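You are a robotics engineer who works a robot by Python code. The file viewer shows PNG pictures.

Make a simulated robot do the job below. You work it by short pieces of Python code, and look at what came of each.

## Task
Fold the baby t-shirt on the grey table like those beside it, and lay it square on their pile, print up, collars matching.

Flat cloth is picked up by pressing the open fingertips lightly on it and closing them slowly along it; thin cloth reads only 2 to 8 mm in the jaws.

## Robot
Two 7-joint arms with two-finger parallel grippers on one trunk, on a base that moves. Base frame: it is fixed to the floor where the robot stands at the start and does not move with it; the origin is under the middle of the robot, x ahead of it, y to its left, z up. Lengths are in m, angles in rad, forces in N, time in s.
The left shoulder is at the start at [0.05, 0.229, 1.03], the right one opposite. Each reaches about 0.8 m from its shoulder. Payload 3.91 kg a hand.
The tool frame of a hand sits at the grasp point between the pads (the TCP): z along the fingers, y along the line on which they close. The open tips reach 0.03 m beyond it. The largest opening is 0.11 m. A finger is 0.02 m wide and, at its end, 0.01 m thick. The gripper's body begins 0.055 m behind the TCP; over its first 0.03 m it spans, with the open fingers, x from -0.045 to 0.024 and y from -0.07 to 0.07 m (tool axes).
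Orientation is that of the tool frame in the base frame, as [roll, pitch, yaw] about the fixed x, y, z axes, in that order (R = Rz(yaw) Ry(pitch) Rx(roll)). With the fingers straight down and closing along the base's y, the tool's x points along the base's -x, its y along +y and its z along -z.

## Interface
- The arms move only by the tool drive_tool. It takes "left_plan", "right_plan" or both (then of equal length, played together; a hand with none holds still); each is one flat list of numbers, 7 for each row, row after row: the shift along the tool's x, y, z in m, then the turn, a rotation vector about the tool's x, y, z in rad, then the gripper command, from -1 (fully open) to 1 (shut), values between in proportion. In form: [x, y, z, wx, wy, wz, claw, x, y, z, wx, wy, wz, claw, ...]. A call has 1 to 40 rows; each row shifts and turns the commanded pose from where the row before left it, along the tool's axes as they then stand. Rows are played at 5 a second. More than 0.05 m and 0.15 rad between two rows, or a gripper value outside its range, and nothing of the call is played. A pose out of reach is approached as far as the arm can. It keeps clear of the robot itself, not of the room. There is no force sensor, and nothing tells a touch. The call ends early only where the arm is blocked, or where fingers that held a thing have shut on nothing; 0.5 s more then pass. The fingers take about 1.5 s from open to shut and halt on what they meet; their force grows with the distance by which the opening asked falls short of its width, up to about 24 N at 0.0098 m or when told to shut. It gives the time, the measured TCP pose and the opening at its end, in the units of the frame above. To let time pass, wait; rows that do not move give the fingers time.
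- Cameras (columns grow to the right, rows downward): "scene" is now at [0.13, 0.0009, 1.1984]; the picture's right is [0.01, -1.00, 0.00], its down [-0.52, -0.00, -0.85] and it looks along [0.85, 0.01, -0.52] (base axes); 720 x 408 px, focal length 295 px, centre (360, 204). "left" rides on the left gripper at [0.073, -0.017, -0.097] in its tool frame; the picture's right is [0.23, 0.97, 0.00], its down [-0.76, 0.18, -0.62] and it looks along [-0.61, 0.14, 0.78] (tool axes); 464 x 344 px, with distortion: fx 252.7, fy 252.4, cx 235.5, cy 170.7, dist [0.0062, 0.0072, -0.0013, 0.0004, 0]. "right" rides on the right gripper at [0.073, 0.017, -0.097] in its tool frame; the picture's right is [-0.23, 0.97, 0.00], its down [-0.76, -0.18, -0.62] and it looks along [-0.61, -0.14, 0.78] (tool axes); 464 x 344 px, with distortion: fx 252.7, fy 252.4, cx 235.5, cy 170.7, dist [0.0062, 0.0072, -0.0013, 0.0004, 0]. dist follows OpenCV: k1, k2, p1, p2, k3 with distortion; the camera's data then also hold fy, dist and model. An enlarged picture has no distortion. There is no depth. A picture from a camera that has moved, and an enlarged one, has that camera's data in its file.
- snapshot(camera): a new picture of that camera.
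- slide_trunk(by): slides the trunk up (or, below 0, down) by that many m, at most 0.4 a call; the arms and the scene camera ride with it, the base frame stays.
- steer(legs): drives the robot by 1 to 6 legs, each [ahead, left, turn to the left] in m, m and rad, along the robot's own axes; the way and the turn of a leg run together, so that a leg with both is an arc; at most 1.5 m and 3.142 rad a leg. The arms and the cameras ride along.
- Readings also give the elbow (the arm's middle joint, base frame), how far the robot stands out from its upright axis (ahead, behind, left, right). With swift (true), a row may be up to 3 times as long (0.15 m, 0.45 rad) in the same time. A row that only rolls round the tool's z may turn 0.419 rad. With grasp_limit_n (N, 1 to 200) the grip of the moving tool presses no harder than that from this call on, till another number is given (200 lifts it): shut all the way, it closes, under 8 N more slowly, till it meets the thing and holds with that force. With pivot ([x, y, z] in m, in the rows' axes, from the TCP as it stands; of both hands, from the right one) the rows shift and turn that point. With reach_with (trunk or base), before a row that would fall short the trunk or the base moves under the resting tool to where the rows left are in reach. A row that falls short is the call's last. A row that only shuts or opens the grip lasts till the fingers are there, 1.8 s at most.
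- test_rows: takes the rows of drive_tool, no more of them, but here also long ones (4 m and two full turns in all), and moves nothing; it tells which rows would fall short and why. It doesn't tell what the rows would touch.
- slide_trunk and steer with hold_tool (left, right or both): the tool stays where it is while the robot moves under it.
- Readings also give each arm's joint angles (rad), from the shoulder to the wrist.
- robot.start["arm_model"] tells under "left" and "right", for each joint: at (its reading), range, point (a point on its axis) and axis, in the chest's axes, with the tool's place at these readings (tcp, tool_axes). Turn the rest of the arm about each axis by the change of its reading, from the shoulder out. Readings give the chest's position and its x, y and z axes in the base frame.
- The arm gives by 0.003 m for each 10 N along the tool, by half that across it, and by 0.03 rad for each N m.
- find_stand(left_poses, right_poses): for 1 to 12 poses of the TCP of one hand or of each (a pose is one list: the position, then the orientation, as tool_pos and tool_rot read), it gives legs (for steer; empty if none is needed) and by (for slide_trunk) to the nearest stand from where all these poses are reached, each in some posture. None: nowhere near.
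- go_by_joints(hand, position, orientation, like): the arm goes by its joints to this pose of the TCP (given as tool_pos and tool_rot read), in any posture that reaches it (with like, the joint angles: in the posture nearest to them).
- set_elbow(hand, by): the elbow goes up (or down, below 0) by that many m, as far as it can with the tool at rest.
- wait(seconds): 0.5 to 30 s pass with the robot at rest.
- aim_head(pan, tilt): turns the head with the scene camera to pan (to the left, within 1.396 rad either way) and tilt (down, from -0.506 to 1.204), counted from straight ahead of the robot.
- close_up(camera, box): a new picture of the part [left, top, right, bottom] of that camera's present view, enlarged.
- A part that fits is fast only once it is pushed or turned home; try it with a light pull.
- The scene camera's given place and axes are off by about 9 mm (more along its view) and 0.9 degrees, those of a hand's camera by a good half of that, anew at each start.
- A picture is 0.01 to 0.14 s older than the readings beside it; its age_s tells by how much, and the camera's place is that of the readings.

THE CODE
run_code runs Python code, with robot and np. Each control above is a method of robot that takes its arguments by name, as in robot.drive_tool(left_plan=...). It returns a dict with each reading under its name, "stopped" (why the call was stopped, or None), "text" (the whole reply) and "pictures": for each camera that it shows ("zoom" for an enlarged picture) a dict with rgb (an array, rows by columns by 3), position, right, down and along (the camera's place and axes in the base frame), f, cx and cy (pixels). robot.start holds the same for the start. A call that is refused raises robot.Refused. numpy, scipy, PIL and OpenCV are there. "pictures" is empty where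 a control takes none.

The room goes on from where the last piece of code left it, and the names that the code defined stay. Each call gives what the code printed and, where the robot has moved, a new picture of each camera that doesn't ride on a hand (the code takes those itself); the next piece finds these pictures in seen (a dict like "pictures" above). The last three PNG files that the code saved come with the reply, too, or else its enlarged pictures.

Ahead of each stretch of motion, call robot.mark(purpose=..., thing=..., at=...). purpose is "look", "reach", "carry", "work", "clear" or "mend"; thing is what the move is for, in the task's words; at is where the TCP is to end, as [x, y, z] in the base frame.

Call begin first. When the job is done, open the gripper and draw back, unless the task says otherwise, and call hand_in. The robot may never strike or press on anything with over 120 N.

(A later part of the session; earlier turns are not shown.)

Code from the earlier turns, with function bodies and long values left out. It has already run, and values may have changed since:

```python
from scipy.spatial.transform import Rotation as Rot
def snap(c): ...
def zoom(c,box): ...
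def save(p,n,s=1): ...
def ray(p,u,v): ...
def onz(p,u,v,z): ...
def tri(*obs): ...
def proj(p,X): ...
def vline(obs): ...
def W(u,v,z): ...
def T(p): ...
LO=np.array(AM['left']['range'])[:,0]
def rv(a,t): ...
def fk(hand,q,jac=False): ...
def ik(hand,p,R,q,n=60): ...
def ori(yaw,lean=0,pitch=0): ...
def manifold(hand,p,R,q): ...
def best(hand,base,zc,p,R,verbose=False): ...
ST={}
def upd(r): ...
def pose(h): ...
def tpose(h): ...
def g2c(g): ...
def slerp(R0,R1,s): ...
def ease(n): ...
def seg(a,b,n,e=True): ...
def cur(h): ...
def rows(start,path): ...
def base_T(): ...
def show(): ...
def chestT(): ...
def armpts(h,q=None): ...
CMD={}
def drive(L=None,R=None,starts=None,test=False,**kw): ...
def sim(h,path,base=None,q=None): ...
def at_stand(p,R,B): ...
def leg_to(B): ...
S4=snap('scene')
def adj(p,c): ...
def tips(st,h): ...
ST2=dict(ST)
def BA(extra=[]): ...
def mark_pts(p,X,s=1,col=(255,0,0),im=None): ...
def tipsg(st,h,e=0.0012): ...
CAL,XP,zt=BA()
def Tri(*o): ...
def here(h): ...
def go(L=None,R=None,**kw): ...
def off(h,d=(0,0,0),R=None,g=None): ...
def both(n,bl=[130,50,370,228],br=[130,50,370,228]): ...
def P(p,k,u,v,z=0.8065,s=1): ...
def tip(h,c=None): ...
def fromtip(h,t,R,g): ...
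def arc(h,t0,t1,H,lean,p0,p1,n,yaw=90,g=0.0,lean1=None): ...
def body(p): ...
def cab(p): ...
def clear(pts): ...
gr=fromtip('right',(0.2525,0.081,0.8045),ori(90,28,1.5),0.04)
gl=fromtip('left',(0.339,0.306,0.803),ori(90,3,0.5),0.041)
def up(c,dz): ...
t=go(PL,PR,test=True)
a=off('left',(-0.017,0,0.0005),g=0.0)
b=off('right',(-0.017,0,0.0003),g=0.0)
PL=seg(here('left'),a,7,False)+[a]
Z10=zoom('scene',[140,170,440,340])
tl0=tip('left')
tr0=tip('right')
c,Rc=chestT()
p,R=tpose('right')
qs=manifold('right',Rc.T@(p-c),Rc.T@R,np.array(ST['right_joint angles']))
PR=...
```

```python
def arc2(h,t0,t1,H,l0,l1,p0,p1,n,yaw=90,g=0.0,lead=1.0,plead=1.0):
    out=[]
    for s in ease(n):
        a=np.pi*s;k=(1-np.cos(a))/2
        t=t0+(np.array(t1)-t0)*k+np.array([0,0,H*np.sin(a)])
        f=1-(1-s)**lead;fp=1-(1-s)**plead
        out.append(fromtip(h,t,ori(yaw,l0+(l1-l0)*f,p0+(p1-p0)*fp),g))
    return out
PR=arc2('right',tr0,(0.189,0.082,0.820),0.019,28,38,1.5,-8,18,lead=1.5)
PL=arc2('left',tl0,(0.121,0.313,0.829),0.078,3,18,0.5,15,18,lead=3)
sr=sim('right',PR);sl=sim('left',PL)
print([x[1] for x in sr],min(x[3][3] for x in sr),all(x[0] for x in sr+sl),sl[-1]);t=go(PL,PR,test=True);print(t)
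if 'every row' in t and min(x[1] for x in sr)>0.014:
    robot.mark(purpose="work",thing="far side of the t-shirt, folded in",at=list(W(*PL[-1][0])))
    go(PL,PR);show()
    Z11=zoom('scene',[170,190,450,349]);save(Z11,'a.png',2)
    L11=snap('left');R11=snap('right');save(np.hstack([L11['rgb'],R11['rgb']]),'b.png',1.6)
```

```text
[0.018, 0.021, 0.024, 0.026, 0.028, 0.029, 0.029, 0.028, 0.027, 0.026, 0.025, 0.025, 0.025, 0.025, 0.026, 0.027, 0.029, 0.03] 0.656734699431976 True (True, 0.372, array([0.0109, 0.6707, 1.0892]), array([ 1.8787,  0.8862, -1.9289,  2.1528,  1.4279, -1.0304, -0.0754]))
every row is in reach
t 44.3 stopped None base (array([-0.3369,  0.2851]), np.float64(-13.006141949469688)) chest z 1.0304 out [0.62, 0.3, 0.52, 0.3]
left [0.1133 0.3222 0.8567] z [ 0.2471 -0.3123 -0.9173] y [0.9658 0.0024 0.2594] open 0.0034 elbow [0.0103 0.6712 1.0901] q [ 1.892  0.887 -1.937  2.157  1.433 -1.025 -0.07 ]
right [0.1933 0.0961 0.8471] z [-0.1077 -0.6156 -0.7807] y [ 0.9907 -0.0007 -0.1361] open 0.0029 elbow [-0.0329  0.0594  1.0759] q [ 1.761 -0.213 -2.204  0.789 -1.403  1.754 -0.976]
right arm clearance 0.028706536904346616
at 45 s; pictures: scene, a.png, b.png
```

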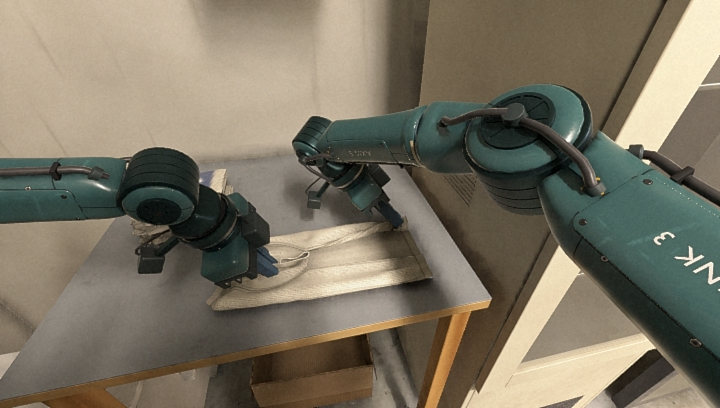

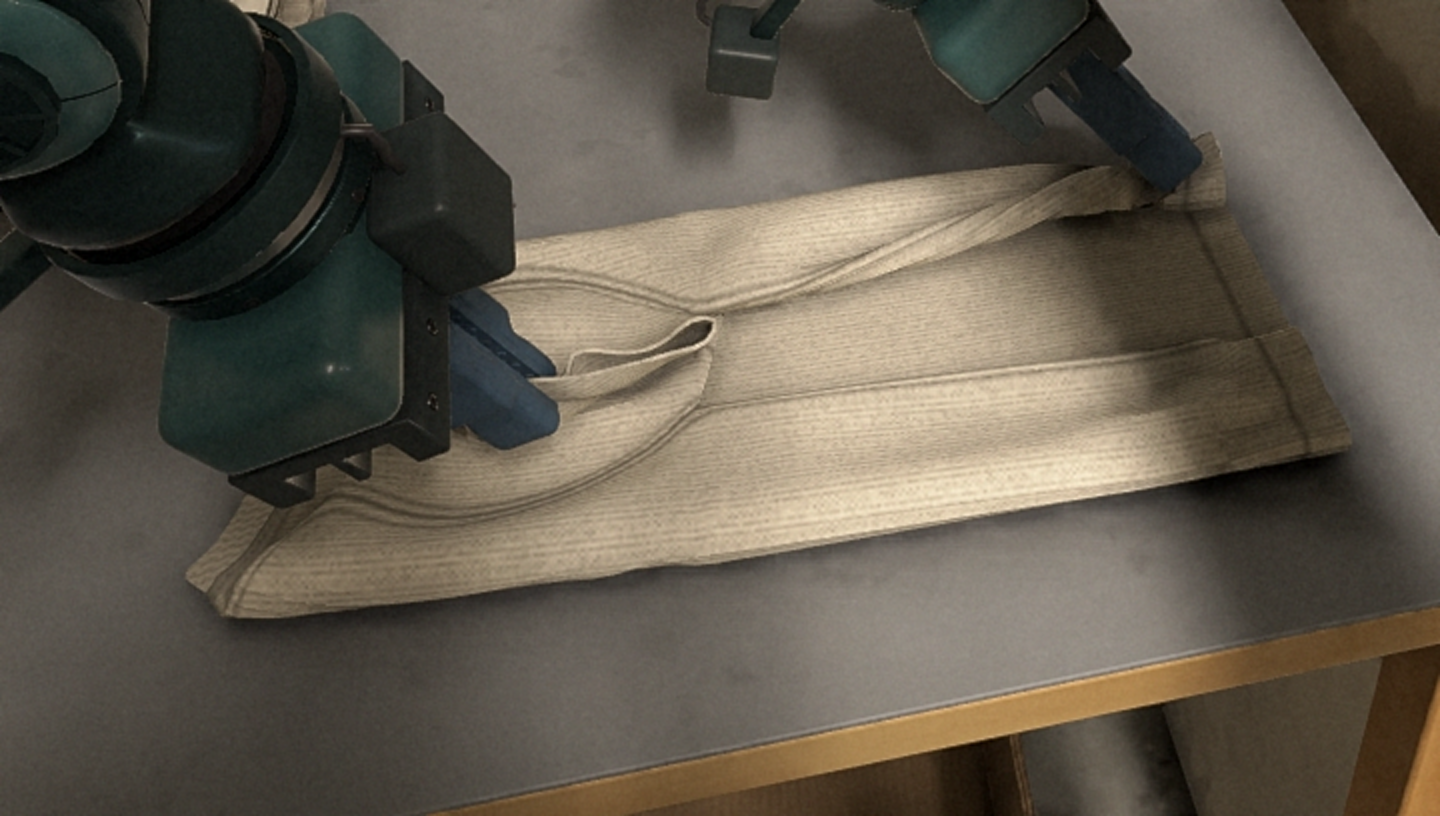

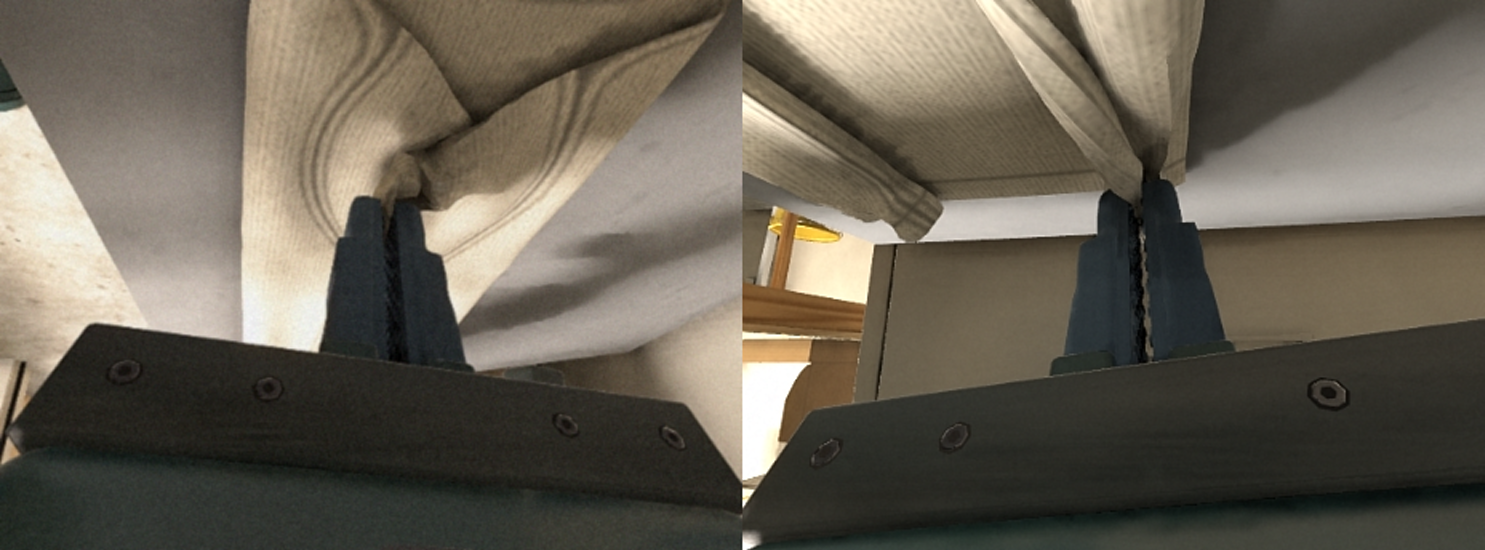

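```python
for n,(u,v) in dict(g1=(520,241),g2=(700,212),g3=(900,178),g4=(1050,163),g5=(1213,133)).items(): print(n,P(Z11,'s',u,v,0.813,s=2),P(Z11,'s',u,v,0.82,s=2))
for n,(u,v) in dict(f0=(225,617),f2=(700,563),f5=(1350,450)).items(): print(n,P(Z11,'s',u,v,s=2))
for u,v in[(725,20),(620,145),(540,232),(465,322)]: print('L far',P(L11,'l',u,v,0.810,1.6))
for u,v in[(247,10),(243,170),(243,330)]: print('L near',P(L11,'l',u,v,0.809,1.6))
for u,v in[(1203,5),(1192,100),(1185,178)]: print('R far',P(R11,'r',u-742.4,v,0.810,1.6))
```

```text
g1 [0.2167 0.3214 0.813 ] [0.2087 0.32   0.82  ]
g2 [0.2167 0.2559 0.813 ] [0.2087 0.2557 0.82  ]
g3 [0.2178 0.1798 0.813 ] [0.2098 0.181  0.82  ]
g4 [0.2126 0.1218 0.813 ] [0.2046 0.1241 0.82  ]
g5 [0.2148 0.0546 0.813 ] [0.2068 0.0581 0.82  ]
f0 [0.0817 0.4043 0.8065]
f2 [0.0677 0.2689 0.8065]
f5 [0.0614 0.0643 0.8065]
L far [0.2201 0.3873 0.81  ]
L far [0.2235 0.3381 0.81  ]
L far [0.2228 0.2784 0.81  ]
L far [0.2285 0.1629 0.81  ]
L near [0.0756 0.3726 0.809 ]
L near [0.0717 0.3189 0.809 ]
L near [0.0644 0.1822 0.809 ]
R far [0.2114 0.1459 0.81  ]
R far [0.209  0.1178 0.81  ]
R far [0.206  0.0728 0.81  ]
at 45 s; pictures: none, as the robot has not moved
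```

```python
a=off('left',(-0.007,0,0.002),g=0.034)
b=fromtip('right',tip('right')+[-0.011,0,0.0],ori(90,39,-10),0.036)
PL=seg(here('left'),a,4,False);PR=seg(here('right'),b,4,False)
print([x[1] for x in sim('right',PR)])
robot.mark(purpose="clear",thing="far side of the t-shirt",at=list(W(*a[0])))
go(PL,PR);show()
Z12=zoom('scene',[170,190,450,349]);save(Z12,'a.png',2)
both('b.png',[110,20,390,228],[110,20,390,228]);
```

```text
[0.028, 0.028, 0.027, 0.027]
t 45.8 stopped None base (array([-0.3369,  0.2851]), np.float64(-13.006141949469688)) chest z 1.0299 out [0.61, 0.3, 0.52, 0.3]
left [0.1066 0.3222 0.8591] z [ 0.2478 -0.3109 -0.9176] y [0.9657 0.004  0.2595] open 0.0343 elbow [0.0093 0.6712 1.095 ] q [ 1.923  0.885 -1.958  2.182  1.438 -1.021 -0.047]
right [0.1823 0.0965 0.8469] z [-0.1319 -0.629  -0.7661] y [ 0.9857 -0.0014 -0.1686] open 0.0364 elbow [-0.0326  0.0573  1.078 ] q [ 1.772 -0.202 -2.204  0.836 -1.395  1.78  -0.962]
right arm clearance 0.02549277200588812
at 46 s; pictures: scene, a.png, b.png
```

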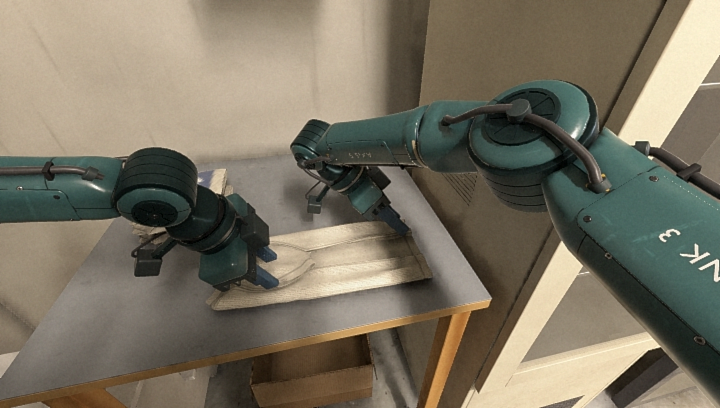

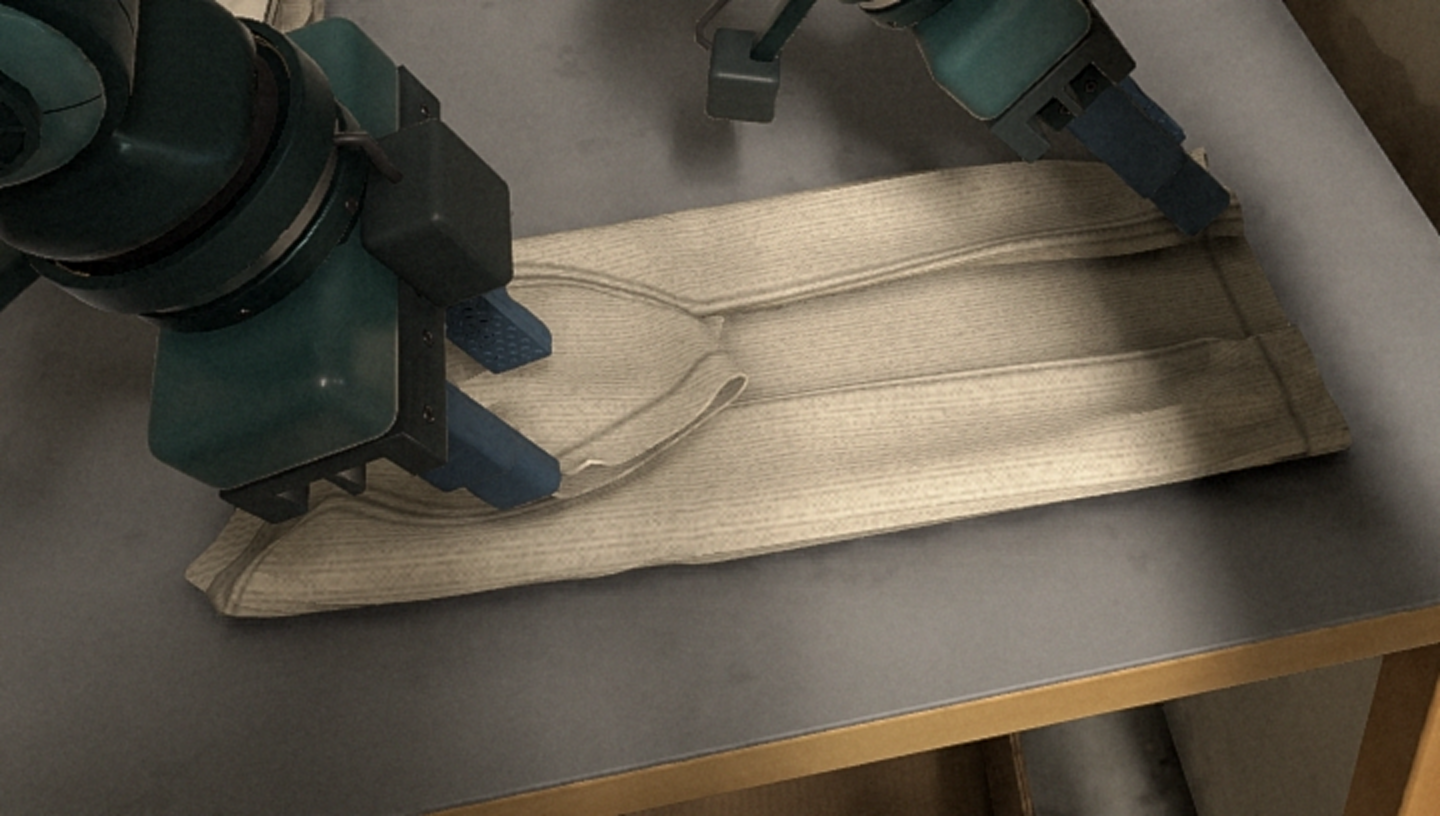

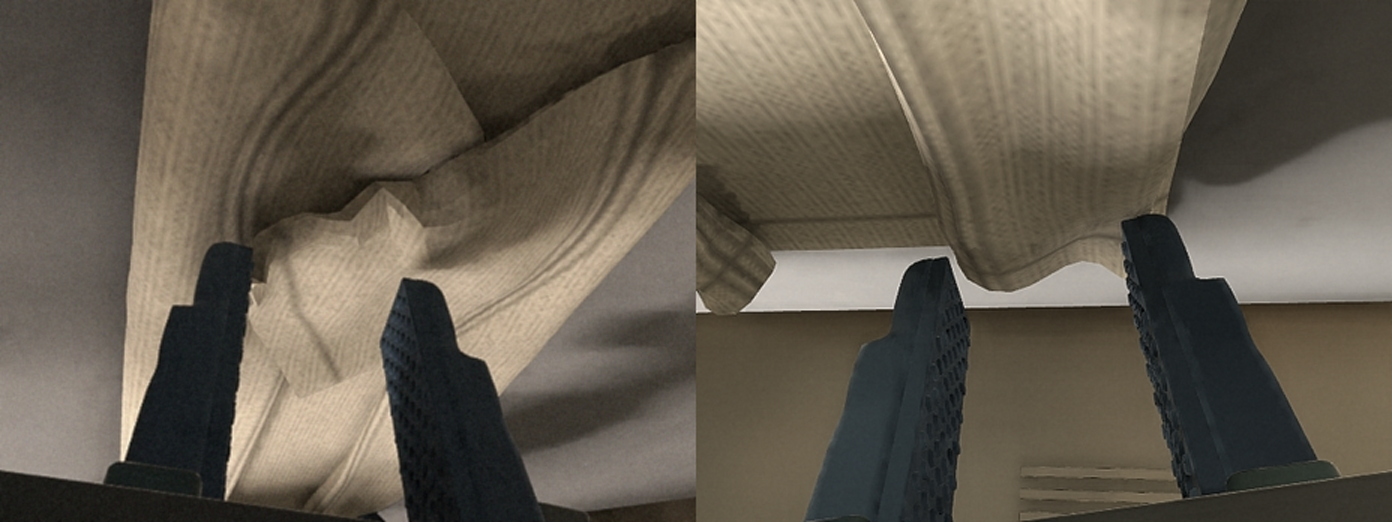

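```python
TIP={'left':np.array([0,0,0.03]),'right':np.array([0,0,0.03])}
def ori2(yaw,lean=0,pitch=0): # pitch about v first, then lean about u
    return Rot.from_euler('x',-np.radians(lean)).as_matrix()@ori(yaw,0,pitch)
def hemarc(h,t0,t1,H,l0,l1,yaw,pit,n,g=0.0):
    out=[]
    for s in ease(n):
        a=np.pi*s;k=(1-np.cos(a))/2
        t=np.array(t0)+(np.array(t1)-np.array(t0))*k+np.array([0,0,H*np.sin(a)])
        out.append(fromtip(h,t,ori2(yaw,l0+(l1-l0)*s,pit),g))
    return out
def smooth(keys,ns):
    out=[]
    for a,b,n in zip(keys[:-1],keys[1:],ns): out+=seg(a,b,n,False)
    return out
a0=off('left',(-0.006,0,0.02));b0_=fromtip('right',tip('right')+[-0.006,0.008,0.022],ori(90,39,-10),0.04)
for B3 in [(-0.31,0.275,-45),(-0.31,0.275,-35)]:
  for yr,prr in((180,18),(0,28)):
    tr_=fromtip('right',(0.06,0.11,0.90),ori2(yr,0,prr),0.045);tl_=fromtip('left',(0.24,0.13,0.90),ori2(180,0,-26),0.045)
    pr=at_stand(tr_[0],tr_[1],B3);pl=at_stand(tl_[0],tl_[1],B3)
    PR=seg(here('right'),b0_,2,False)+seg(b0_,(*pr,0.045),20);PL=seg(here('left'),a0,2,False)+seg(a0,(*pl,0.045),20)
    sr=sim('right',PR);sl=sim('left',PL)
    print(B3,yr,'\n pre',pr[0],pl[0],min(x[1] for x in sr),all(x[0] for x in sr),all(x[0] for x in sl),sr[-1][2:],sl[-1][2:])
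    gr=fromtip('right',(0.088,0.075,0.805),ori2(yr,-3,prr),0);gl=fromtip('left',(0.186,0.075,0.805),ori2(180,-3,-26),0)
    p2=seg(tr_,gr,4)+hemarc('right',tip('right',gr),(0.095,0.375,0.84),0.11,-3,25,yr,prr,8)
    s2=sim('right',p2,B3,sr[-1][3]);print(' R',[x[1] if x[0] else None for x in s2],s2[3][3],s2[-1][2:])
    p3=seg(tl_,gl,4)+hemarc('left',tip('left',gl),(0.195,0.375,0.84),0.11,-3,25,180,-26,8)
    s3=sim('left',p3,B3,sl[-1][3]);print(' L',[x[0] for x in s3],s3[3][2:],s3[-1][2:])
    print(' ',go(PL,PR,test=True))
```

```text
(-0.31, 0.275, -45) 180 
 pre [0.0564 0.3363 0.9285] [0.2175 0.4605 0.927 ] -0.011 True True (array([-0.052 ,  0.012 ,  1.1414]), array([ 1.9458, -0.0335, -1.6607,  1.6692, -1.4583,  1.2445, -2.2062])) (array([0.0219, 0.6437, 1.1117]), array([ 1.9674,  0.7761, -2.0543,  1.1748,  2.3111, -1.707 ,  1.1166]))
 R [0.038, 0.026, 0.014, 0.006, 0.015, 0.034, 0.066, None, None, None, None, None] [ 1.7524 -0.0062 -1.8097  1.5837 -1.5896  1.0756 -2.2993] (array([-0.1466, -0.0267,  1.0687]), array([ 1.7109, -0.3714, -1.5946,  1.2118, -1.8509,  1.8175, -1.8633]))
 L [True, True, True, True, True, True, True, True, True, True, True, True] (array([0.1876, 0.3394, 1.0795]), array([ 1.7993,  0.6294, -2.0768,  1.2383,  2.3011, -1.4773,  1.2356])) (array([0.0644, 0.6511, 0.9766]), array([ 2.2391,  1.8643, -2.1033,  1.8101,  2.048 , -1.7448,  0.7731]))
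  every row is in reach
(-0.31, 0.275, -45) 0 
 pre [0.0524 0.3337 0.9265] [0.2175 0.4605 0.927 ] -0.019 True True (array([-0.0829,  0.0117,  1.2009]), array([ 2.1745, -0.0129, -1.8668,  1.8368, -1.4925,  0.8958,  1.1063])) (array([0.0219, 0.6437, 1.1117]), array([ 1.9674,  0.7761, -2.0543,  1.1748,  2.3111, -1.707 ,  1.1166]))
 R [0.064, 0.05, 0.037, 0.028, 0.037, 0.059, 0.094, None, None, None, None, None] [ 1.971  -0.0232 -2.0537  1.7458 -1.6826  0.7162  1.1079] (array([-0.1447, -0.0287,  1.0274]), array([ 1.5648, -0.3714, -1.6104,  1.343 , -2.1199,  1.8775,  1.3   ]))
 L [True, True, True, True, True, True, True, True, True, True, True, True] (array([0.1876, 0.3394, 1.0795]), array([ 1.7993,  0.6294, -2.0768,  1.2383,  2.3011, -1.4773,  1.2356])) (array([0.0644, 0.6511, 0.9766]), array([ 2.2391,  1.8643, -2.1033,  1.8101,  2.048 , -1.7448,  0.7731]))
  every row is in reach
(-0.31, 0.275, -35) 180 
 pre [0.0594 0.2672 0.9285] [0.2396 0.3615 0.927 ] -0.021 True True (array([-0.0689, -0.0431,  1.1523]), array([ 1.9869,  0.1514, -1.7151,  1.8224, -1.4651,  1.2398, -2.0736])) (array([0.059 , 0.5472, 1.106 ]), array([ 1.8677,  0.4511, -1.997 ,  0.8947,  2.343 , -1.7662,  1.013 ]))
 R [0.024, 0.012, 0.001, -0.006, 0.001, 0.017, 0.043, 0.05, None, None, None, None] [ 1.7963  0.1968 -1.8634  1.7546 -1.6322  1.0634 -2.1508] (array([-0.0945,  0.0047,  1.0355]), array([ 1.5915, -0.3714, -1.5797,  1.1489, -1.9573,  1.9017, -1.886 ]))
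 L [True, True, True, True, True, True, True, True, True, True, True, True] (array([0.152 , 0.328 , 1.0664]), array([ 1.7217,  0.3165, -2.0225,  0.9564,  2.3261, -1.5654,  1.1377])) (array([0.0718, 0.6631, 1.038 ]), array([ 2.0037,  1.4987, -2.0634,  1.7127,  2.2106, -1.5415,  0.6845]))
  every row is in reach
(-0.31, 0.275, -35) 0 
 pre [0.0549 0.2654 0.9265] [0.2396 0.3615 0.927 ] -0.025 True True (array([-0.1   , -0.0364,  1.2089]), array([ 2.2104,  0.1495, -1.9251,  1.979 , -1.5474,  0.9261,  1.2523])) (array([0.059 , 0.5472, 1.106 ]), array([ 1.8677,  0.4511, -1.997 ,  0.8947,  2.343 , -1.7662,  1.013 ]))
 R [0.053, 0.039, 0.026, 0.017, 0.026, 0.045, 0.073, 0.082, None, None, None, None] [ 2.0051  0.1597 -2.1105  1.9041 -1.7986  0.7491  1.2873] (array([-0.0956,  0.0055,  1.0015]), array([ 1.4711, -0.3714, -1.5849,  1.2864, -2.2158,  1.9444,  1.2647]))
 L [True, True, True, True, True, True, True, True, True, True, True, True] (array([0.152 , 0.328 , 1.0664]), array([ 1.7217,  0.3165, -2.0225,  0.9564,  2.3261, -1.5654,  1.1377])) (array([0.0718, 0.6631, 1.038 ]), array([ 2.0037,  1.4987, -2.0634,  1.7127,  2.2106, -1.5415,  0.6845]))
  every row is in reach
at 46 s; pictures: scene
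```

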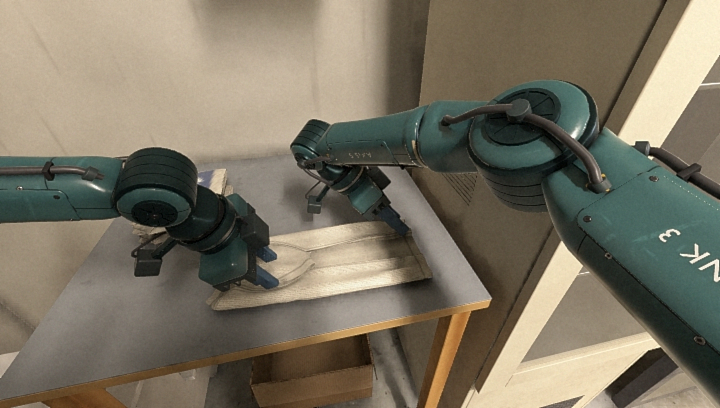

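```python
LO_s=LO.copy()
def sim(h,path,base=None,q=None,j3=-2.2):
    c,Rc=chestT()
    if base is not None: c=np.array([base[0],base[1],c[2]]);Rc=Rot.from_euler('z',np.radians(base[2])).as_matrix()
    q=np.array(ST[h+'_joint angles']) if q is None else q;out=[]
    for p,R,g in path:
        pp,RR_=Rc.T@(p-c),Rc.T@R
        q,ok=ik(h,pp,RR_,q)
        for _ in range(4):
            v=np.zeros(7)
            if q[2]<j3: v[2]=j3-q[2]
            if q[1]<-0.33: v[1]=-0.33-q[1]
            if np.abs(v).max()<0.01: break
            n=np.linalg.svd(fk(h,q,True)[3])[2][-1];i=np.abs(v).argmax()
            q,ok=ik(h,pp,RR_,q+n*np.clip(v[i]/n[i],-0.25,0.25))
        pts=fk(h,q)[2]@Rc.T+c;out.append((ok,round(float(clear(pts)),3),pts[3],q))
    return out
from scipy.interpolate import PchipInterpolator, CubicSpline
from scipy.spatial.transform import RotationSpline
def spline(keys,ts):
    ts=np.array(ts,float);Pp=PchipInterpolator(ts,np.array([k[0] for k in keys]));G=PchipInterpolator(ts,[k[2] for k in keys])
    out=[]
    for t in np.arange(1,ts[-1]+0.5):
        i=min(np.searchsorted(ts,t,side='left'),len(ts)-1);s=(t-ts[i-1])/(ts[i]-ts[i-1])
        out.append((Pp(t),slerp(keys[i-1][1],keys[i][1],s),float(G(t))))
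    return out
for B3 in [(-0.305,0.28,-18),(-0.305,0.28,-21)]:
  for yr,prr,pll in((0,32,-12),(180,28,-14)):
    tr_=fromtip('right',(0.05,0.12,0.93),ori2(yr,8,prr),0.045);tl_=fromtip('left',(0.20,0.20,0.93),ori2(180,5,pll),0.045)
    pr=at_stand(tr_[0],tr_[1],B3);pl=at_stand(tl_[0],tl_[1],B3)
    k1=fromtip('right',(0.172,0.095,0.90),ori(90,39,-10),0.04)
    k2=fromtip('right',(0.10,0.13,1.0),slerp(ori(90,39,-10),pr[1],0.4),0.045)
    PR=spline([here('right'),k1,k2,(*pr,0.045)],[0,3,11,20]);sr=sim('right',PR)
    print(B3,yr,'pre',pr[0],pl[0],[x[1] if x[0] else None for x in sr],sr[-1][2:])
    gr=fromtip('right',(0.088,0.075,0.805),ori2(yr,-2,prr),0);gl=fromtip('left',(0.186,0.075,0.805),ori2(180,-2,pll),0)
    p2=seg(tr_,gr,4)+hemarc('right',tip('right',gr),(0.097,0.372,0.84),0.11,-2,-3,yr,prr,10)
    s2=sim('right',p2,B3,sr[-1][3]);print(' R',[x[1] if x[0] else None for x in s2],s2[3][3],s2[-1][2:])
    p3=seg(tl_,gl,4)+hemarc('left',tip('left',gl),(0.195,0.372,0.84),0.11,-2,15,180,pll,10)
    s3=sim('left',p3,B3,np.array([1.9,0.5,-2,1,2.3,-1.7,1.0]));print(' L',[x[0] for x in s3],s3[3][2:],s3[-1][2:])
```

```text
(-0.305, 0.28, -18) 0 pre [0.0145 0.1587 0.9552] [0.1791 0.2524 0.9592] [0.03, 0.033, 0.035, 0.029, 0.021, 0.013, 0.007, 0.004, 0.005, 0.008, 0.014, 0.023, 0.026, 0.031, 0.038, 0.046, 0.055, 0.066, 0.076, 0.082] (array([-0.1722, -0.0769,  1.2603]), array([ 2.4799,  0.3288, -2.0437,  2.2692, -1.5599,  1.0467,  1.5271]))
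 R [0.058, 0.038, 0.016, 0.005, 0.008, 0.013, 0.022, 0.03, 0.017, 0.009, 0.03, 0.054, 0.053, 0.046] [ 2.0301  0.5428 -2.1995  2.2359 -2.1306  0.9208  1.6139] (array([-0.0324,  0.0768,  1.12  ]), array([ 1.9056, -0.3336, -1.7839,  1.6592, -1.8597,  1.2538,  1.8029]))
 L [True, True, True, True, True, True, True, True, True, True, True, True, True, True] (array([0.0772, 0.3219, 1.063 ]), array([ 1.7091, -0.1729, -2.0175,  0.6696,  2.1987, -1.5275,  1.0705])) (array([0.0584, 0.6625, 1.093 ]), array([ 1.9605,  0.9776, -2.0386,  1.7066,  2.0966, -1.3216,  0.8805]))
(-0.305, 0.28, -18) 180 pre [0.0163 0.159  0.9562] [0.1801 0.2525 0.959 ] [0.03, 0.033, 0.035, 0.03, 0.025, 0.021, 0.018, 0.016, 0.016, 0.018, 0.019, 0.02, 0.023, 0.027, 0.03, 0.033, 0.035, 0.037, 0.038, 0.038] (array([-0.128 , -0.1133,  1.1909]), array([ 2.1712,  0.4211, -1.7696,  2.215 , -1.6039,  1.3644, -1.6932]))
 R [0.028, 0.016, 0.003, -0.004, -0.002, 0.0, 0.006, 0.009, -0.005, -0.019, 0.005, 0.031, 0.045, 0.045] [ 1.875   0.6126 -2.0068  2.1895 -2.0215  1.0581 -1.7169] (array([-0.0337,  0.0764,  1.1244]), array([ 1.9213, -0.3308, -1.7842,  1.6157, -1.7576,  1.2225, -1.4116]))
 L [True, True, True, True, True, True, True, True, True, True, True, True, True, True] (array([0.0744, 0.3162, 1.0565]), array([ 1.6879, -0.1936, -2.0119,  0.5999,  2.2163, -1.5679,  1.0345])) (array([0.0616, 0.6587, 1.0909]), array([ 1.9408,  0.9644, -2.0248,  1.6721,  2.1235, -1.3516,  0.8574]))
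(-0.305, 0.28, -21) 0 pre [0.0206 0.1773 0.9552] [0.1801 0.2795 0.9592] [0.03, 0.033, 0.035, 0.028, 0.02, 0.012, 0.006, 0.003, 0.004, 0.008, 0.014, 0.023, 0.025, 0.03, 0.036, 0.045, 0.054, 0.064, 0.073, 0.074] (array([-0.1638, -0.0647,  1.2602]), array([ 2.4643,  0.2835, -2.0257,  2.2296, -1.5572,  1.0248,  1.4953]))
 R [0.063, 0.043, 0.021, 0.009, 0.012, 0.018, 0.028, 0.039, 0.031, 0.023, 0.042, 0.053, 0.031, 0.032] [ 2.038   0.4677 -2.1995  2.1906 -2.1062  0.8761  1.5991] (array([-0.0317,  0.0632,  0.998 ]), array([ 1.4547, -0.3479, -1.5143,  1.6232, -2.2359,  1.6258,  1.5664]))
 L [True, True, True, True, True, True, True, True, True, True, True, True, True, True] (array([0.0949, 0.3303, 1.0722]), array([ 1.7367, -0.0672, -2.0223,  0.8025,  2.1966, -1.4863,  1.1298])) (array([0.0621, 0.6661, 1.089 ]), array([ 1.9939,  1.067 , -2.0631,  1.7573,  2.0746, -1.3299,  0.9021]))
(-0.305, 0.28, -21) 180 pre [0.0224 0.1777 0.9562] [0.1811 0.2796 0.959 ] [0.03, 0.033, 0.035, 0.03, 0.024, 0.019, 0.016, 0.015, 0.016, 0.017, 0.019, 0.021, 0.023, 0.026, 0.029, 0.031, 0.032, 0.032, 0.031, 0.029] (array([-0.1186, -0.1001,  1.1909]), array([ 2.1584,  0.3704, -1.758 ,  2.1746, -1.608 ,  1.3462, -1.7264]))
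 R [0.034, 0.021, 0.007, -0.001, 0.001, 0.004, 0.011, 0.016, 0.005, -0.008, 0.012, 0.036, 0.029, 0.032] [ 1.8637  0.548  -1.9895  2.1434 -2.0025  1.0403 -1.7486] (array([-0.0318,  0.0636,  1.0625]), array([ 1.6902, -0.3494, -1.6325,  1.578 , -1.9521,  1.4248, -1.5144]))
 L [True, True, True, True, True, True, True, True, True, True, True, True, True, True] (array([0.0935, 0.3263, 1.0667]), array([ 1.7188, -0.0807, -2.0161,  0.7481,  2.2174, -1.5204,  1.0986])) (array([0.0654, 0.6624, 1.0876]), array([ 1.9739,  1.0537, -2.0499,  1.7236,  2.1033, -1.3572,  0.8785]))
at 46 s; pictures: none, as the robot has not moved
```

```python
q0r=np.array(ST['right_joint angles']);q0l=np.array(ST['left_joint angles'])
for yr,prr in((0,48),(180,48),(0,40)):
  for via,fr in(((0.13,0.10,1.06),0.25),((0.16,0.12,1.08),0.4),((0.14,0.16,1.04),0.3)):
    tr_=fromtip('right',(0.07,0.10,0.92),ori2(yr,4,prr),0.045)
    k1=fromtip('right',(0.178,0.092,0.90),ori(90,39,-10),0.04)
    k2=fromtip('right',via,slerp(ori(90,39,-10),tr_[1],fr),0.045)
    PR=spline([here('right'),k1,k2,tr_],[0,3,9,20]);sr=sim('right',PR)
    print(yr,prr,via,[x[1] if x[0] else None for x in sr],sr[-1][2:])
  gr=fromtip('right',(0.088,0.075,0.805),ori2(yr,-2,prr),0)
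  p2=seg(tr_,gr,4)+hemarc('right',tip('right',gr),(0.097,0.372,0.84),0.12,-2,5,yr,prr,12)
  s2=sim('right',p2,None,sr[-1][3]);print(' R',[x[1] if x[0] else None for x in s2],s2[3][2:],s2[-1][2:])
for yl,pll in((180,4),(0,6)):
    tl_=fromtip('left',(0.20,0.20,0.93),ori2(yl,5,pll),0.045);gl=fromtip('left',(0.186,0.075,0.805),ori2(yl,-2,pll),0)
    p3=seg(here('left'),tl_,10)+seg(tl_,gl,4)+hemarc('left',tip('left',gl),(0.195,0.372,0.84),0.12,-2,15,yl,pll,10)
    s3=sim('left',p3);print(' L',[x[0] for x in s3],s3[13][2:],s3[-1][2:])
```

```text
0 48 (0.13, 0.1, 1.06) [0.031, 0.035, 0.039, 0.03, 0.023, 0.018, 0.017, 0.018, 0.019, 0.023, 0.021, 0.019, 0.019, 0.023, 0.03, 0.039, 0.048, 0.058, 0.067, 0.069] (array([-0.1748, -0.1359,  1.2192]), array([ 2.3661,  0.5251, -2.1814,  2.4049, -2.1425,  1.0808,  1.812 ]))
0 48 (0.16, 0.12, 1.08) [0.03, 0.034, 0.039, 0.03, 0.024, 0.022, 0.023, 0.022, 0.021, 0.024, 0.022, 0.02, 0.021, 0.024, 0.03, 0.038, 0.048, 0.058, 0.066, 0.07] (array([-0.1758, -0.1337,  1.2221]), array([ 2.3779,  0.5179, -2.1926,  2.4049, -2.1419,  1.07  ,  1.8199]))
0 48 (0.14, 0.16, 1.04) [0.029, 0.033, 0.039, 0.036, 0.036, 0.037, 0.038, 0.036, 0.029, 0.021, 0.021, 0.028, 0.034, 0.036, 0.041, 0.049, 0.056, 0.064, 0.069, 0.071] (array([-0.1769, -0.1316,  1.225 ]), array([ 2.3896,  0.5112, -2.2033,  2.4052, -2.1412,  1.0595,  1.8273]))
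 R [0.06, 0.048, 0.039, 0.035, 0.037, 0.039, 0.041, 0.042, 0.025, 0.007, 0.002, 0.026, 0.054, 0.076, 0.073, 0.069] (array([-0.1455, -0.1877,  1.0905]), array([ 1.8639,  0.6916, -2.1998,  2.334 , -2.6593,  1.1045,  1.8492])) (array([-0.0378,  0.1003,  1.0796]), array([ 1.7625, -0.3326, -1.8194,  1.6809, -2.2249,  1.5306,  1.8578]))
180 48 (0.13, 0.1, 1.06) [0.03, 0.035, 0.039, 0.034, 0.03, 0.029, 0.03, 0.033, 0.034, 0.035, 0.039, 0.045, 0.053, 0.058, 0.059, 0.061, 0.063, 0.063, 0.063, 0.062] (array([-0.1637, -0.1578,  1.1834]), array([ 2.2199,  0.5996, -2.0415,  2.4052, -2.1569,  1.2054, -1.4185]))
180 48 (0.16, 0.12, 1.08) [0.03, 0.033, 0.039, 0.035, 0.034, 0.036, 0.039, 0.042, 0.041, 0.04, 0.042, 0.046, 0.052, 0.057, 0.057, 0.058, 0.059, 0.06, 0.062, 0.062] (array([-0.1648, -0.1559,  1.1872]), array([ 2.2357,  0.5928, -2.0567,  2.4052, -2.1549,  1.1928, -1.4097]))
180 48 (0.14, 0.16, 1.04) [0.028, 0.032, 0.039, 0.039, 0.043, 0.049, 0.055, 0.058, 0.055, 0.048, 0.043, 0.04, 0.039, 0.04, 0.044, 0.05, 0.055, 0.061, 0.061, 0.063] (array([-0.1652, -0.1551,  1.1886]), array([ 2.2415,  0.5902, -2.0624,  2.4052, -2.1543,  1.1881, -1.4062]))
 R [0.056, 0.047, 0.039, 0.035, 0.037, 0.039, 0.041, 0.042, 0.025, 0.007, 0.002, 0.026, 0.054, 0.076, 0.073, 0.069] (array([-0.1455, -0.1877,  1.0904]), array([ 1.8637,  0.6916, -2.1997,  2.3341, -2.6596,  1.1047, -1.2923])) (array([-0.0378,  0.1003,  1.0795]), array([ 1.7619, -0.3326, -1.8193,  1.681 , -2.2253,  1.531 , -1.2839]))
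0 40 (0.13, 0.1, 1.06) [0.031, 0.035, 0.039, 0.032, 0.026, 0.022, 0.022, 0.022, 0.021, 0.022, 0.024, 0.021, 0.02, 0.023, 0.026, 0.032, 0.041, 0.05, 0.058, 0.063] (array([-0.183 , -0.1256,  1.2351]), array([ 2.4331,  0.4952, -2.2   ,  2.313 , -1.8797,  0.9829,  1.6401]))
0 40 (0.16, 0.12, 1.08) [0.03, 0.034, 0.039, 0.032, 0.029, 0.028, 0.03, 0.029, 0.024, 0.022, 0.026, 0.022, 0.02, 0.021, 0.025, 0.03, 0.037, 0.047, 0.056, 0.062] (array([-0.1814, -0.1288,  1.2312]), array([ 2.4167,  0.5054, -2.1836,  2.313 , -1.8834,  1.0002,  1.6335]))
0 40 (0.14, 0.16, 1.04) [0.029, 0.032, 0.039, 0.038, 0.039, 0.042, 0.045, 0.043, 0.035, 0.025, 0.021, 0.023, 0.031, 0.034, 0.036, 0.04, 0.046, 0.053, 0.059, 0.063] (array([-0.1823, -0.1272,  1.2332]), array([ 2.4253,  0.5006, -2.1918,  2.3132, -1.8815,  0.9913,  1.6365]))
 R [0.052, 0.038, 0.027, 0.022, 0.024, 0.027, 0.033, 0.037, 0.035, 0.018, 0.013, 0.034, 0.06, 0.08, 0.076, 0.071] (array([-0.1455, -0.1808,  1.1129]), array([ 1.9501,  0.6648, -2.1998,  2.2738, -2.3916,  1.0065,  1.7262])) (array([-0.0429,  0.1016,  1.1033]), array([ 1.847 , -0.3328, -1.8198,  1.6143, -2.0084,  1.4218,  1.7886]))
 L [True, True, True, True, True, True, True, True, True, True, True, True, True, True, True, True, True, True, True, True, True, True, True, True] (array([0.0231, 0.3269, 1.0603]), array([ 1.6996, -0.2816, -1.9447,  0.6617,  1.8947, -1.4255,  1.1257])) (array([0.0089, 0.6738, 1.0874]), array([ 1.8833,  0.8989, -1.9179,  1.7463,  1.8243, -1.1813,  1.0166]))
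 L [True, True, True, True, True, True, True, True, True, True, True, True, True, True, True, True, True, True, True, True, True, True, True, True] (array([0.0279, 0.3341, 1.0579]), array([ 1.6862, -0.2526, -1.8793,  0.7273,  1.7884, -1.426 , -1.9623])) (array([0.0075, 0.6794, 1.0741]), array([ 1.8156,  0.9257, -1.8238,  1.7806,  1.7409, -1.2069, -2.08  ]))
at 46 s; pictures: none, as the robot has not moved
```

```python
b0,h0=base_T()
for B,prr in(((b0[0],b0[1],h0),42),((-0.365,0.28,-15),42),((-0.36,0.28,-18),42)):
    gr=fromtip('right',(0.088,0.075,0.805),ori2(180,-2,prr),0)
    p2=[gr]+hemarc('right',tip('right',gr),(0.097,0.372,0.84),0.125,-2,0,180,prr,12)
    print(B)
    q=np.array([1.95,0.66,-2.2,2.27,-2.39,1.0,-1.4])
    print('  minnorm',[x[1] if x[0] else None for x in sim('right',p2,B,q)])
    Rb=Rot.from_euler('z',np.radians(B[2])).as_matrix();c=np.array([B[0],B[1],1.03]);o=[]
    for p,R,g in p2:
        qs=manifold('right',Rb.T@(p-c),Rb.T@R,q)
        if not qs: o.append(None);continue
        qq=min(qs,key=lambda x:abs(x[2]+2.15));q=qq;o.append((round(float(clear(fk('right',qq)[2]@Rb.T+c)),3),round(float(qq[1]),2),round(float(qq[2]),2)))
    print('  j3=-2.15',o)
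    for pll in(4,8,12):
        gl=fromtip('left',(0.186,0.075,0.805),ori2(180,-2,pll),0);s=sim('left',[gl],B,np.array([1.7,-0.28,-1.94,0.66,1.89,-1.42,1.12]))[0];print('  L',pll,s[0],s[3])
```

```text
(np.float64(-0.33691920682191395), np.float64(0.2850636737195612), np.float64(-13.006141949469688))
  minnorm [0.026, 0.028, 0.032, 0.036, 0.041, 0.039, 0.021, 0.01, 0.025, 0.048, 0.066, 0.078, 0.079]
  j3=-2.15 [(0.026, 0.71, -2.14), (0.028, 0.72, -2.12), (0.032, 0.67, -2.15), (0.039, 0.58, -2.16), (0.05, 0.46, -2.14), (0.073, 0.27, -2.16), (0.093, 0.06, -2.17), (0.117, -0.11, -2.14), (0.15, -0.27, -2.13), (0.158, -0.37, -2.11), (0.125, -0.37, -2.03), (0.106, -0.37, -2.0), (0.097, -0.37, -1.99)]
  L 4 True [ 1.6939 -0.2959 -1.9417  0.637   1.8921 -1.4311  1.1192]
  L 8 True [ 1.7271 -0.2649 -1.9669  0.7573  1.8525 -1.372   1.2048]
  L 12 True [ 1.7593 -0.2456 -1.9959  0.8585  1.8103 -1.3191  1.2871]
(-0.365, 0.28, -15)
  minnorm [0.033, 0.035, 0.04, 0.046, 0.054, 0.061, 0.05, 0.04, 0.05, 0.067, 0.081, 0.076, 0.069]
  j3=-2.15 [(0.033, 0.58, -2.18), (0.035, 0.58, -2.16), (0.04, 0.57, -2.13), (0.048, 0.49, -2.15), (0.063, 0.37, -2.14), (0.091, 0.19, -2.17), (0.102, 0.03, -2.14), (0.138, -0.18, -2.17), (0.168, -0.33, -2.17), (0.145, -0.37, -2.08), (0.113, -0.37, -1.99), (0.095, -0.37, -1.95), (0.087, -0.37, -1.94)]
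  L 4 True [ 1.6657 -0.2835 -1.949   0.5105  1.8921 -1.4513  1.0234]
  L 8 True [ 1.7036 -0.2347 -1.9734  0.6666  1.8528 -1.3832  1.1248]
  L 12 True [ 1.7367 -0.2062 -2.0025  0.7842  1.8099 -1.3252  1.2139]
(-0.36, 0.28, -18)
  minnorm [0.035, 0.037, 0.042, 0.048, 0.057, 0.065, 0.057, 0.047, 0.056, 0.072, 0.069, 0.054, 0.053]
  j3=-2.15 [(0.035, 0.52, -2.16), (0.037, 0.52, -2.14), (0.043, 0.48, -2.18), (0.051, 0.43, -2.13), (0.072, 0.28, -2.18), (0.095, 0.14, -2.15), (0.123, -0.05, -2.16), (0.145, -0.21, -2.14), (0.156, -0.33, -2.1), (0.129, -0.37, -2.0), None, None, None]
  L 4 True [ 1.7069 -0.149  -1.9558  0.7196  1.8892 -1.4151  1.1359]
  L 8 True [ 1.7384 -0.1231 -1.9838  0.8301  1.8469 -1.3577  1.2176]
  L 12 True [ 1.7687 -0.1078 -2.0152  0.9233  1.8021 -1.3063  1.297 ]
at 46 s; pictures: none, as the robot has not moved
```

```python
def toolxz(p,st,h,u,v,y=0):
    o,d=ray(adj(p,CAL['s']),u,v);pp=np.array(st[h+'_tool_pos']);R=Rot.from_euler('xyz',st[h+'_tool_rot']).as_matrix()
    o=R.T@(o-pp);d=R.T@d;return (o+d*(y-o[1])/d[1])[[0,2]]
for n,(u,v,y) in dict(box1=(797,202,0),box2=(831,260,-0.02),box3=(810,272,-0.02),cam1=(597,298,0),cam2=(630,307,0),cam3=(607,255,0.017),cable=(596,250,0.017),green1=(712,270,-0.05),green2=(808,290,-0.07),ring1=(665,235,0),ring2=(770,170,0),w1=(580,100,0),w2=(665,20,0)).items():
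    print(n,toolxz(S4,ST2,'right',u/2,v/2,y))
for n,(u,v,y) in dict(box1=(460,204,0.0),box2=(494,262,0.0),cam1=(136,285,-0.035),cam2=(202,305,-0.035),cable=(140,228,-0.017)).items():
    print('L',n,toolxz(S4,ST2,'left',u/2,v/2,y))
```

```text
box1 [-0.0406 -0.0995]
box2 [-0.0409 -0.0639]
box3 [-0.0264 -0.0646]
cam1 [ 0.0958 -0.1188]
cam2 [ 0.0827 -0.1015]
cam3 [ 0.0772 -0.1322]
cable [ 0.0808 -0.1387]
green1 [ 0.0211 -0.1154]
green2 [-0.0177 -0.0846]
ring1 [ 0.0373 -0.1282]
ring2 [-0.0352 -0.1255]
w1 [ 0.0337 -0.213 ]
w2 [-0.0238 -0.2188]
L box1 [-0.0459 -0.0986]
L box2 [-0.0465 -0.0654]
L cam1 [ 0.0905 -0.1193]
L cam2 [ 0.0734 -0.1023]
L cable [ 0.0832 -0.1374]
at 46 s; pictures: none, as the robot has not moved
```

```python
def spheres(h,q):
    c,Rc=chestT();p,R,pts=fk(h,q);p=Rc@p+c;R=Rc@R;pts=pts@Rc.T+c;S=[]
    for s in np.linspace(0,1,8): S.append((*(pts[3]+s*(pts[5]-pts[3])),0.042));S.append((*(pts[1]+s*(pts[3]-pts[1])),0.05))
    S.append((*pts[3],0.06))
    sy=-0.017 if h=='left' else 0.017
    for x,y,z,r in [(0,0,-0.15,0.04),(0,0,-0.12,0.04),(0,0.04,-0.085,0.035),(0,-0.04,-0.085,0.035),(-0.025,0,-0.082,0.028),(0.075,sy,-0.115,0.027),(0,0,-0.03,0.025),(0,0,0.01,0.02)]: S.append((*(p+R@np.array([x,y,z])),r))
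    return np.array(S)
def armgap(ql,qr):
    A=spheres('left',ql);B=spheres('right',qr)
    return round(float((np.linalg.norm(A[:,None,:3]-B[None,:,:3],axis=2)-A[:,None,3]-B[None,:,3]).min()),3)
def check(PL,PR,ql=None,qr=None):
    sl=sim('left',PL,None,ql);sr=sim('right',PR,None,qr)
    print('ik ok',all(x[0] for x in sl),all(x[0] for x in sr));print('cabinet',[x[1] for x in sr]);print('arms',[armgap(a[3],b[3]) for a,b in zip(sl,sr)])
    print('left elbow max v',max(x[2][1] for x in sl));return sl,sr
PRR,PLL=44,3
tr_=fromtip('right',(0.072,0.095,0.91),ori2(180,3,PRR),0.045)
k1=fromtip('right',(0.178,0.092,0.90),ori(90,39,-10),0.04)
k2=fromtip('right',(0.15,0.14,1.05),slerp(ori(90,39,-10),tr_[1],0.33),0.045)
PR=spline([here('right'),k1,k2,tr_],[0,3,9,21])
l1=off('left',(-0.006,0.002,0.025));tl_=fromtip('left',(0.19,0.25,0.91),ori2(180,2,PLL),0.045)
l2=fromtip('left',(0.15,0.38,0.92),slerp(l1[1],tl_[1],0.5),0.045)
PL=spline([here('left'),l1,l2,tl_],[0,2,10,21])
sl,sr=check(PL,PR);print(go(PL,PR,test=True))
```

```text
ik ok True True
cabinet [0.029, 0.033, 0.039, 0.037, 0.039, 0.042, 0.045, 0.046, 0.043, 0.039, 0.036, 0.035, 0.037, 0.04, 0.045, 0.051, 0.052, 0.052, 0.053, 0.053, 0.054]
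arms [0.089, 0.087, 0.083, 0.072, 0.06, 0.05, 0.051, 0.054, 0.057, 0.061, 0.068, 0.077, 0.088, 0.085, 0.083, 0.083, 0.087, 0.083, 0.08, 0.086, 0.102]
left elbow max v 0.6899157836734723
every row is in reach
at 46 s; pictures: scene
```

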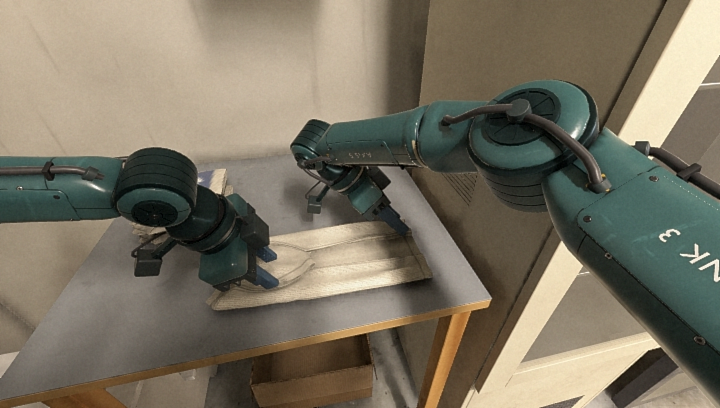

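```python
robot.mark(purpose="reach",thing="hem corners of the t-shirt",at=list(W(*tr_[0])))
go(PL[:9],PR[:9]);show();print('pred',sr[8])
Z13=zoom('scene',[170,190,450,349]);save(Z13,'a.png',2)
check(PL[9:],PR[9:]);
```

```text
t 48.7 stopped None base (array([-0.3369,  0.2851]), np.float64(-13.006141949469688)) chest z 1.0299 out [0.54, 0.3, 0.54, 0.3]
left [0.1382 0.3812 0.9477] z [ 0.2259 -0.1512 -0.9623] y [0.7728 0.6293 0.0826] open 0.0443 elbow [-0.017   0.6889  1.1279] q [ 2.124  0.942 -1.892  2.025  1.742 -1.342  0.375]
right [0.1437 0.1578 1.0732] z [ 0.237  -0.5961 -0.7672] y [ 0.8607  0.495  -0.1188] open 0.0434 elbow [-0.0983  0.0447  1.2262] q [ 2.29  -0.106 -1.943  1.19  -1.36   1.836 -1.299]
right arm clearance 0.04417981363411018
pred (True, 0.043, array([-0.0983,  0.0439,  1.2253]), array([ 2.2856, -0.105 , -1.9376,  1.1912, -1.3618,  1.8422, -1.2965]))
ik ok True True
cabinet [0.039, 0.037, 0.036, 0.037, 0.041, 0.046, 0.051, 0.053, 0.053, 0.053, 0.054, 0.054]
arms [0.061, 0.068, 0.077, 0.088, 0.085, 0.083, 0.083, 0.087, 0.083, 0.08, 0.086, 0.102]
left elbow max v 0.6853402756451454
at 49 s; pictures: scene, a.png
```

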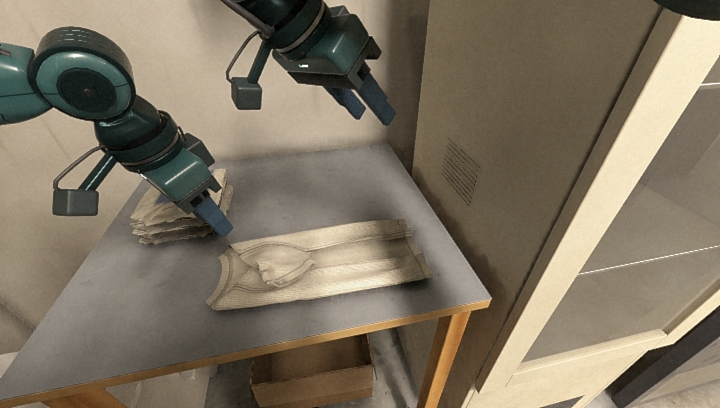

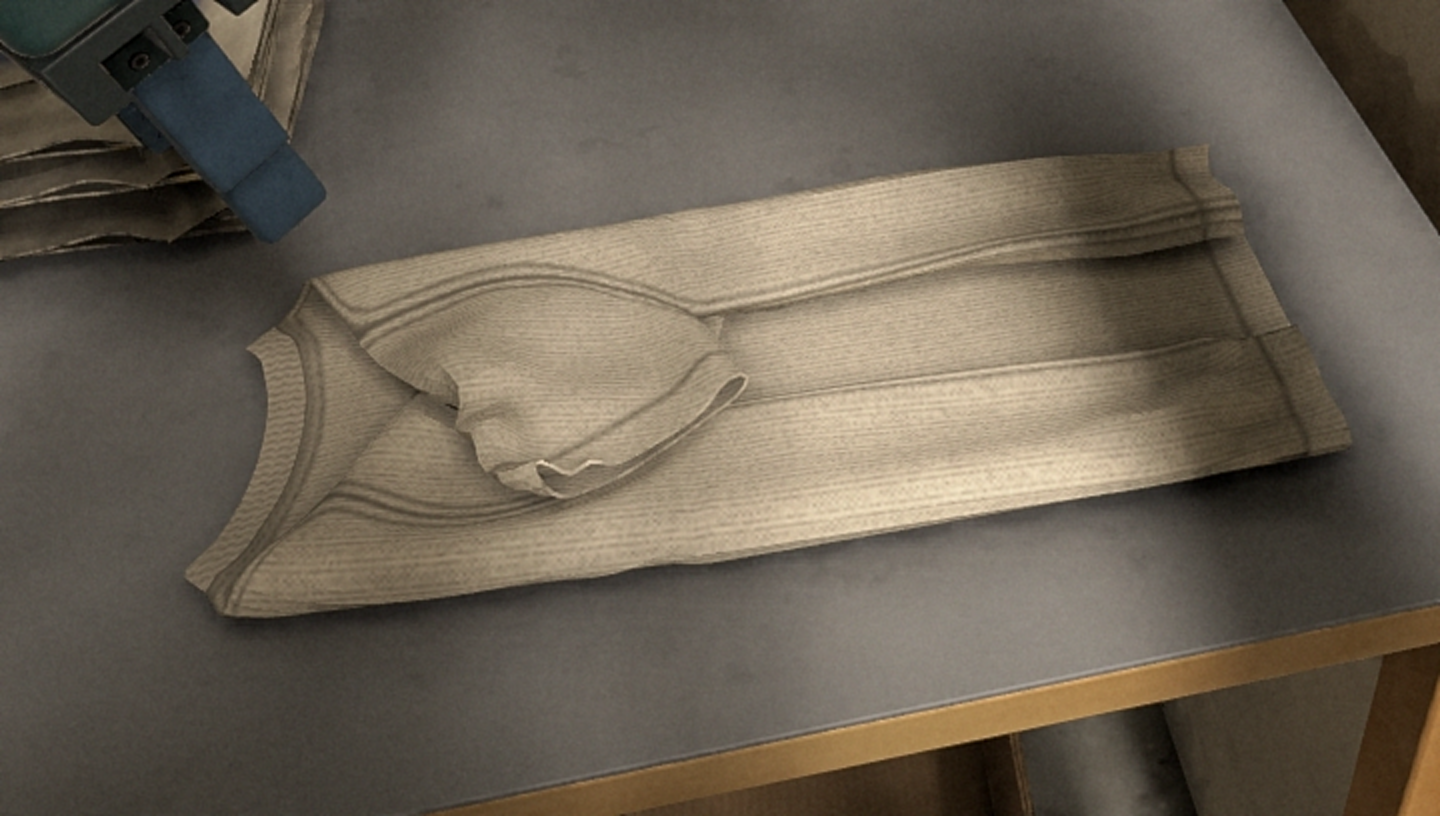

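```python
for n,(u,v,z) in dict(hn=(1351,443,0.809),hni=(1293,326,0.812),hbase=(1270,290,0.806),hfi=(1243,215,0.816),hf=(1209,144,0.812),neckN=(185,577,0.807),neckF=(246,348,0.807),shN=(222,613,0.809),shF=(313,280,0.812),cuff=(553,498,0.822),cuffi=(746,378,0.822),midN=(800,550,0.808),midF=(760,200,0.812)).items(): print(n,P(Z13,'s',u,v,z,2))
save(zoom('scene',[385,205,455,290]),'a.png')
gr=fromtip('right',(0.087,0.075,0.835),ori2(180,-2,PRR),0.045);gl=fromtip('left',(0.185,0.073,0.835),ori2(180,-2,PLL),0.045)
tr_=fromtip('right',(0.075,0.095,0.91),ori2(180,3,PRR),0.045)
PR=spline([here('right'),tr_,gr],[0,12,18]);tl_=fromtip('left',(0.19,0.20,0.91),ori2(180,2,PLL),0.045)
PL=spline([here('left'),tl_,gl],[0,12,18])
sl,sr=check(PL,PR);print(go(PL,PR,test=True));print(sl[-1],sr[-1])
```

```text
hn [0.0617 0.0643 0.809 ]
hni [0.1106 0.064  0.812 ]
hbase [0.134  0.0623 0.806 ]
hfi [0.1632 0.0622 0.816 ]
hf [0.2092 0.0583 0.812 ]
neckN [0.0979 0.4176 0.807 ]
neckF [0.1904 0.4139 0.807 ]
shN [0.0809 0.4041 0.809 ]
shF [0.2141 0.3933 0.812 ]
cuff [0.0888 0.3087 0.822 ]
cuffi [0.1222 0.2478 0.822 ]
midN [0.0638 0.2393 0.808 ]
midF [0.2186 0.2333 0.812 ]
ik ok True True
cabinet [0.035, 0.031, 0.031, 0.036, 0.041, 0.046, 0.05, 0.051, 0.053, 0.054, 0.054, 0.053, 0.051, 0.048, 0.045, 0.042, 0.038, 0.032]
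arms [0.052, 0.054, 0.064, 0.056, 0.054, 0.058, 0.066, 0.064, 0.062, 0.064, 0.068, 0.075, 0.073, 0.065, 0.056, 0.047, 0.039, 0.034]
left elbow max v 0.6751474090390277
every row is in reach
(True, 0.056, array([0.0176, 0.3217, 1.0746]), array([ 1.7509, -0.3036, -1.9479,  0.6103,  1.9608, -1.481 ,  1.0893])) (True, 0.032, array([-0.1561, -0.1833,  1.1287]), array([ 2.0227,  0.6843, -2.1986,  2.3312, -2.414 ,  1.0326, -1.3764]))
at 49 s; pictures: scene, a.png
```

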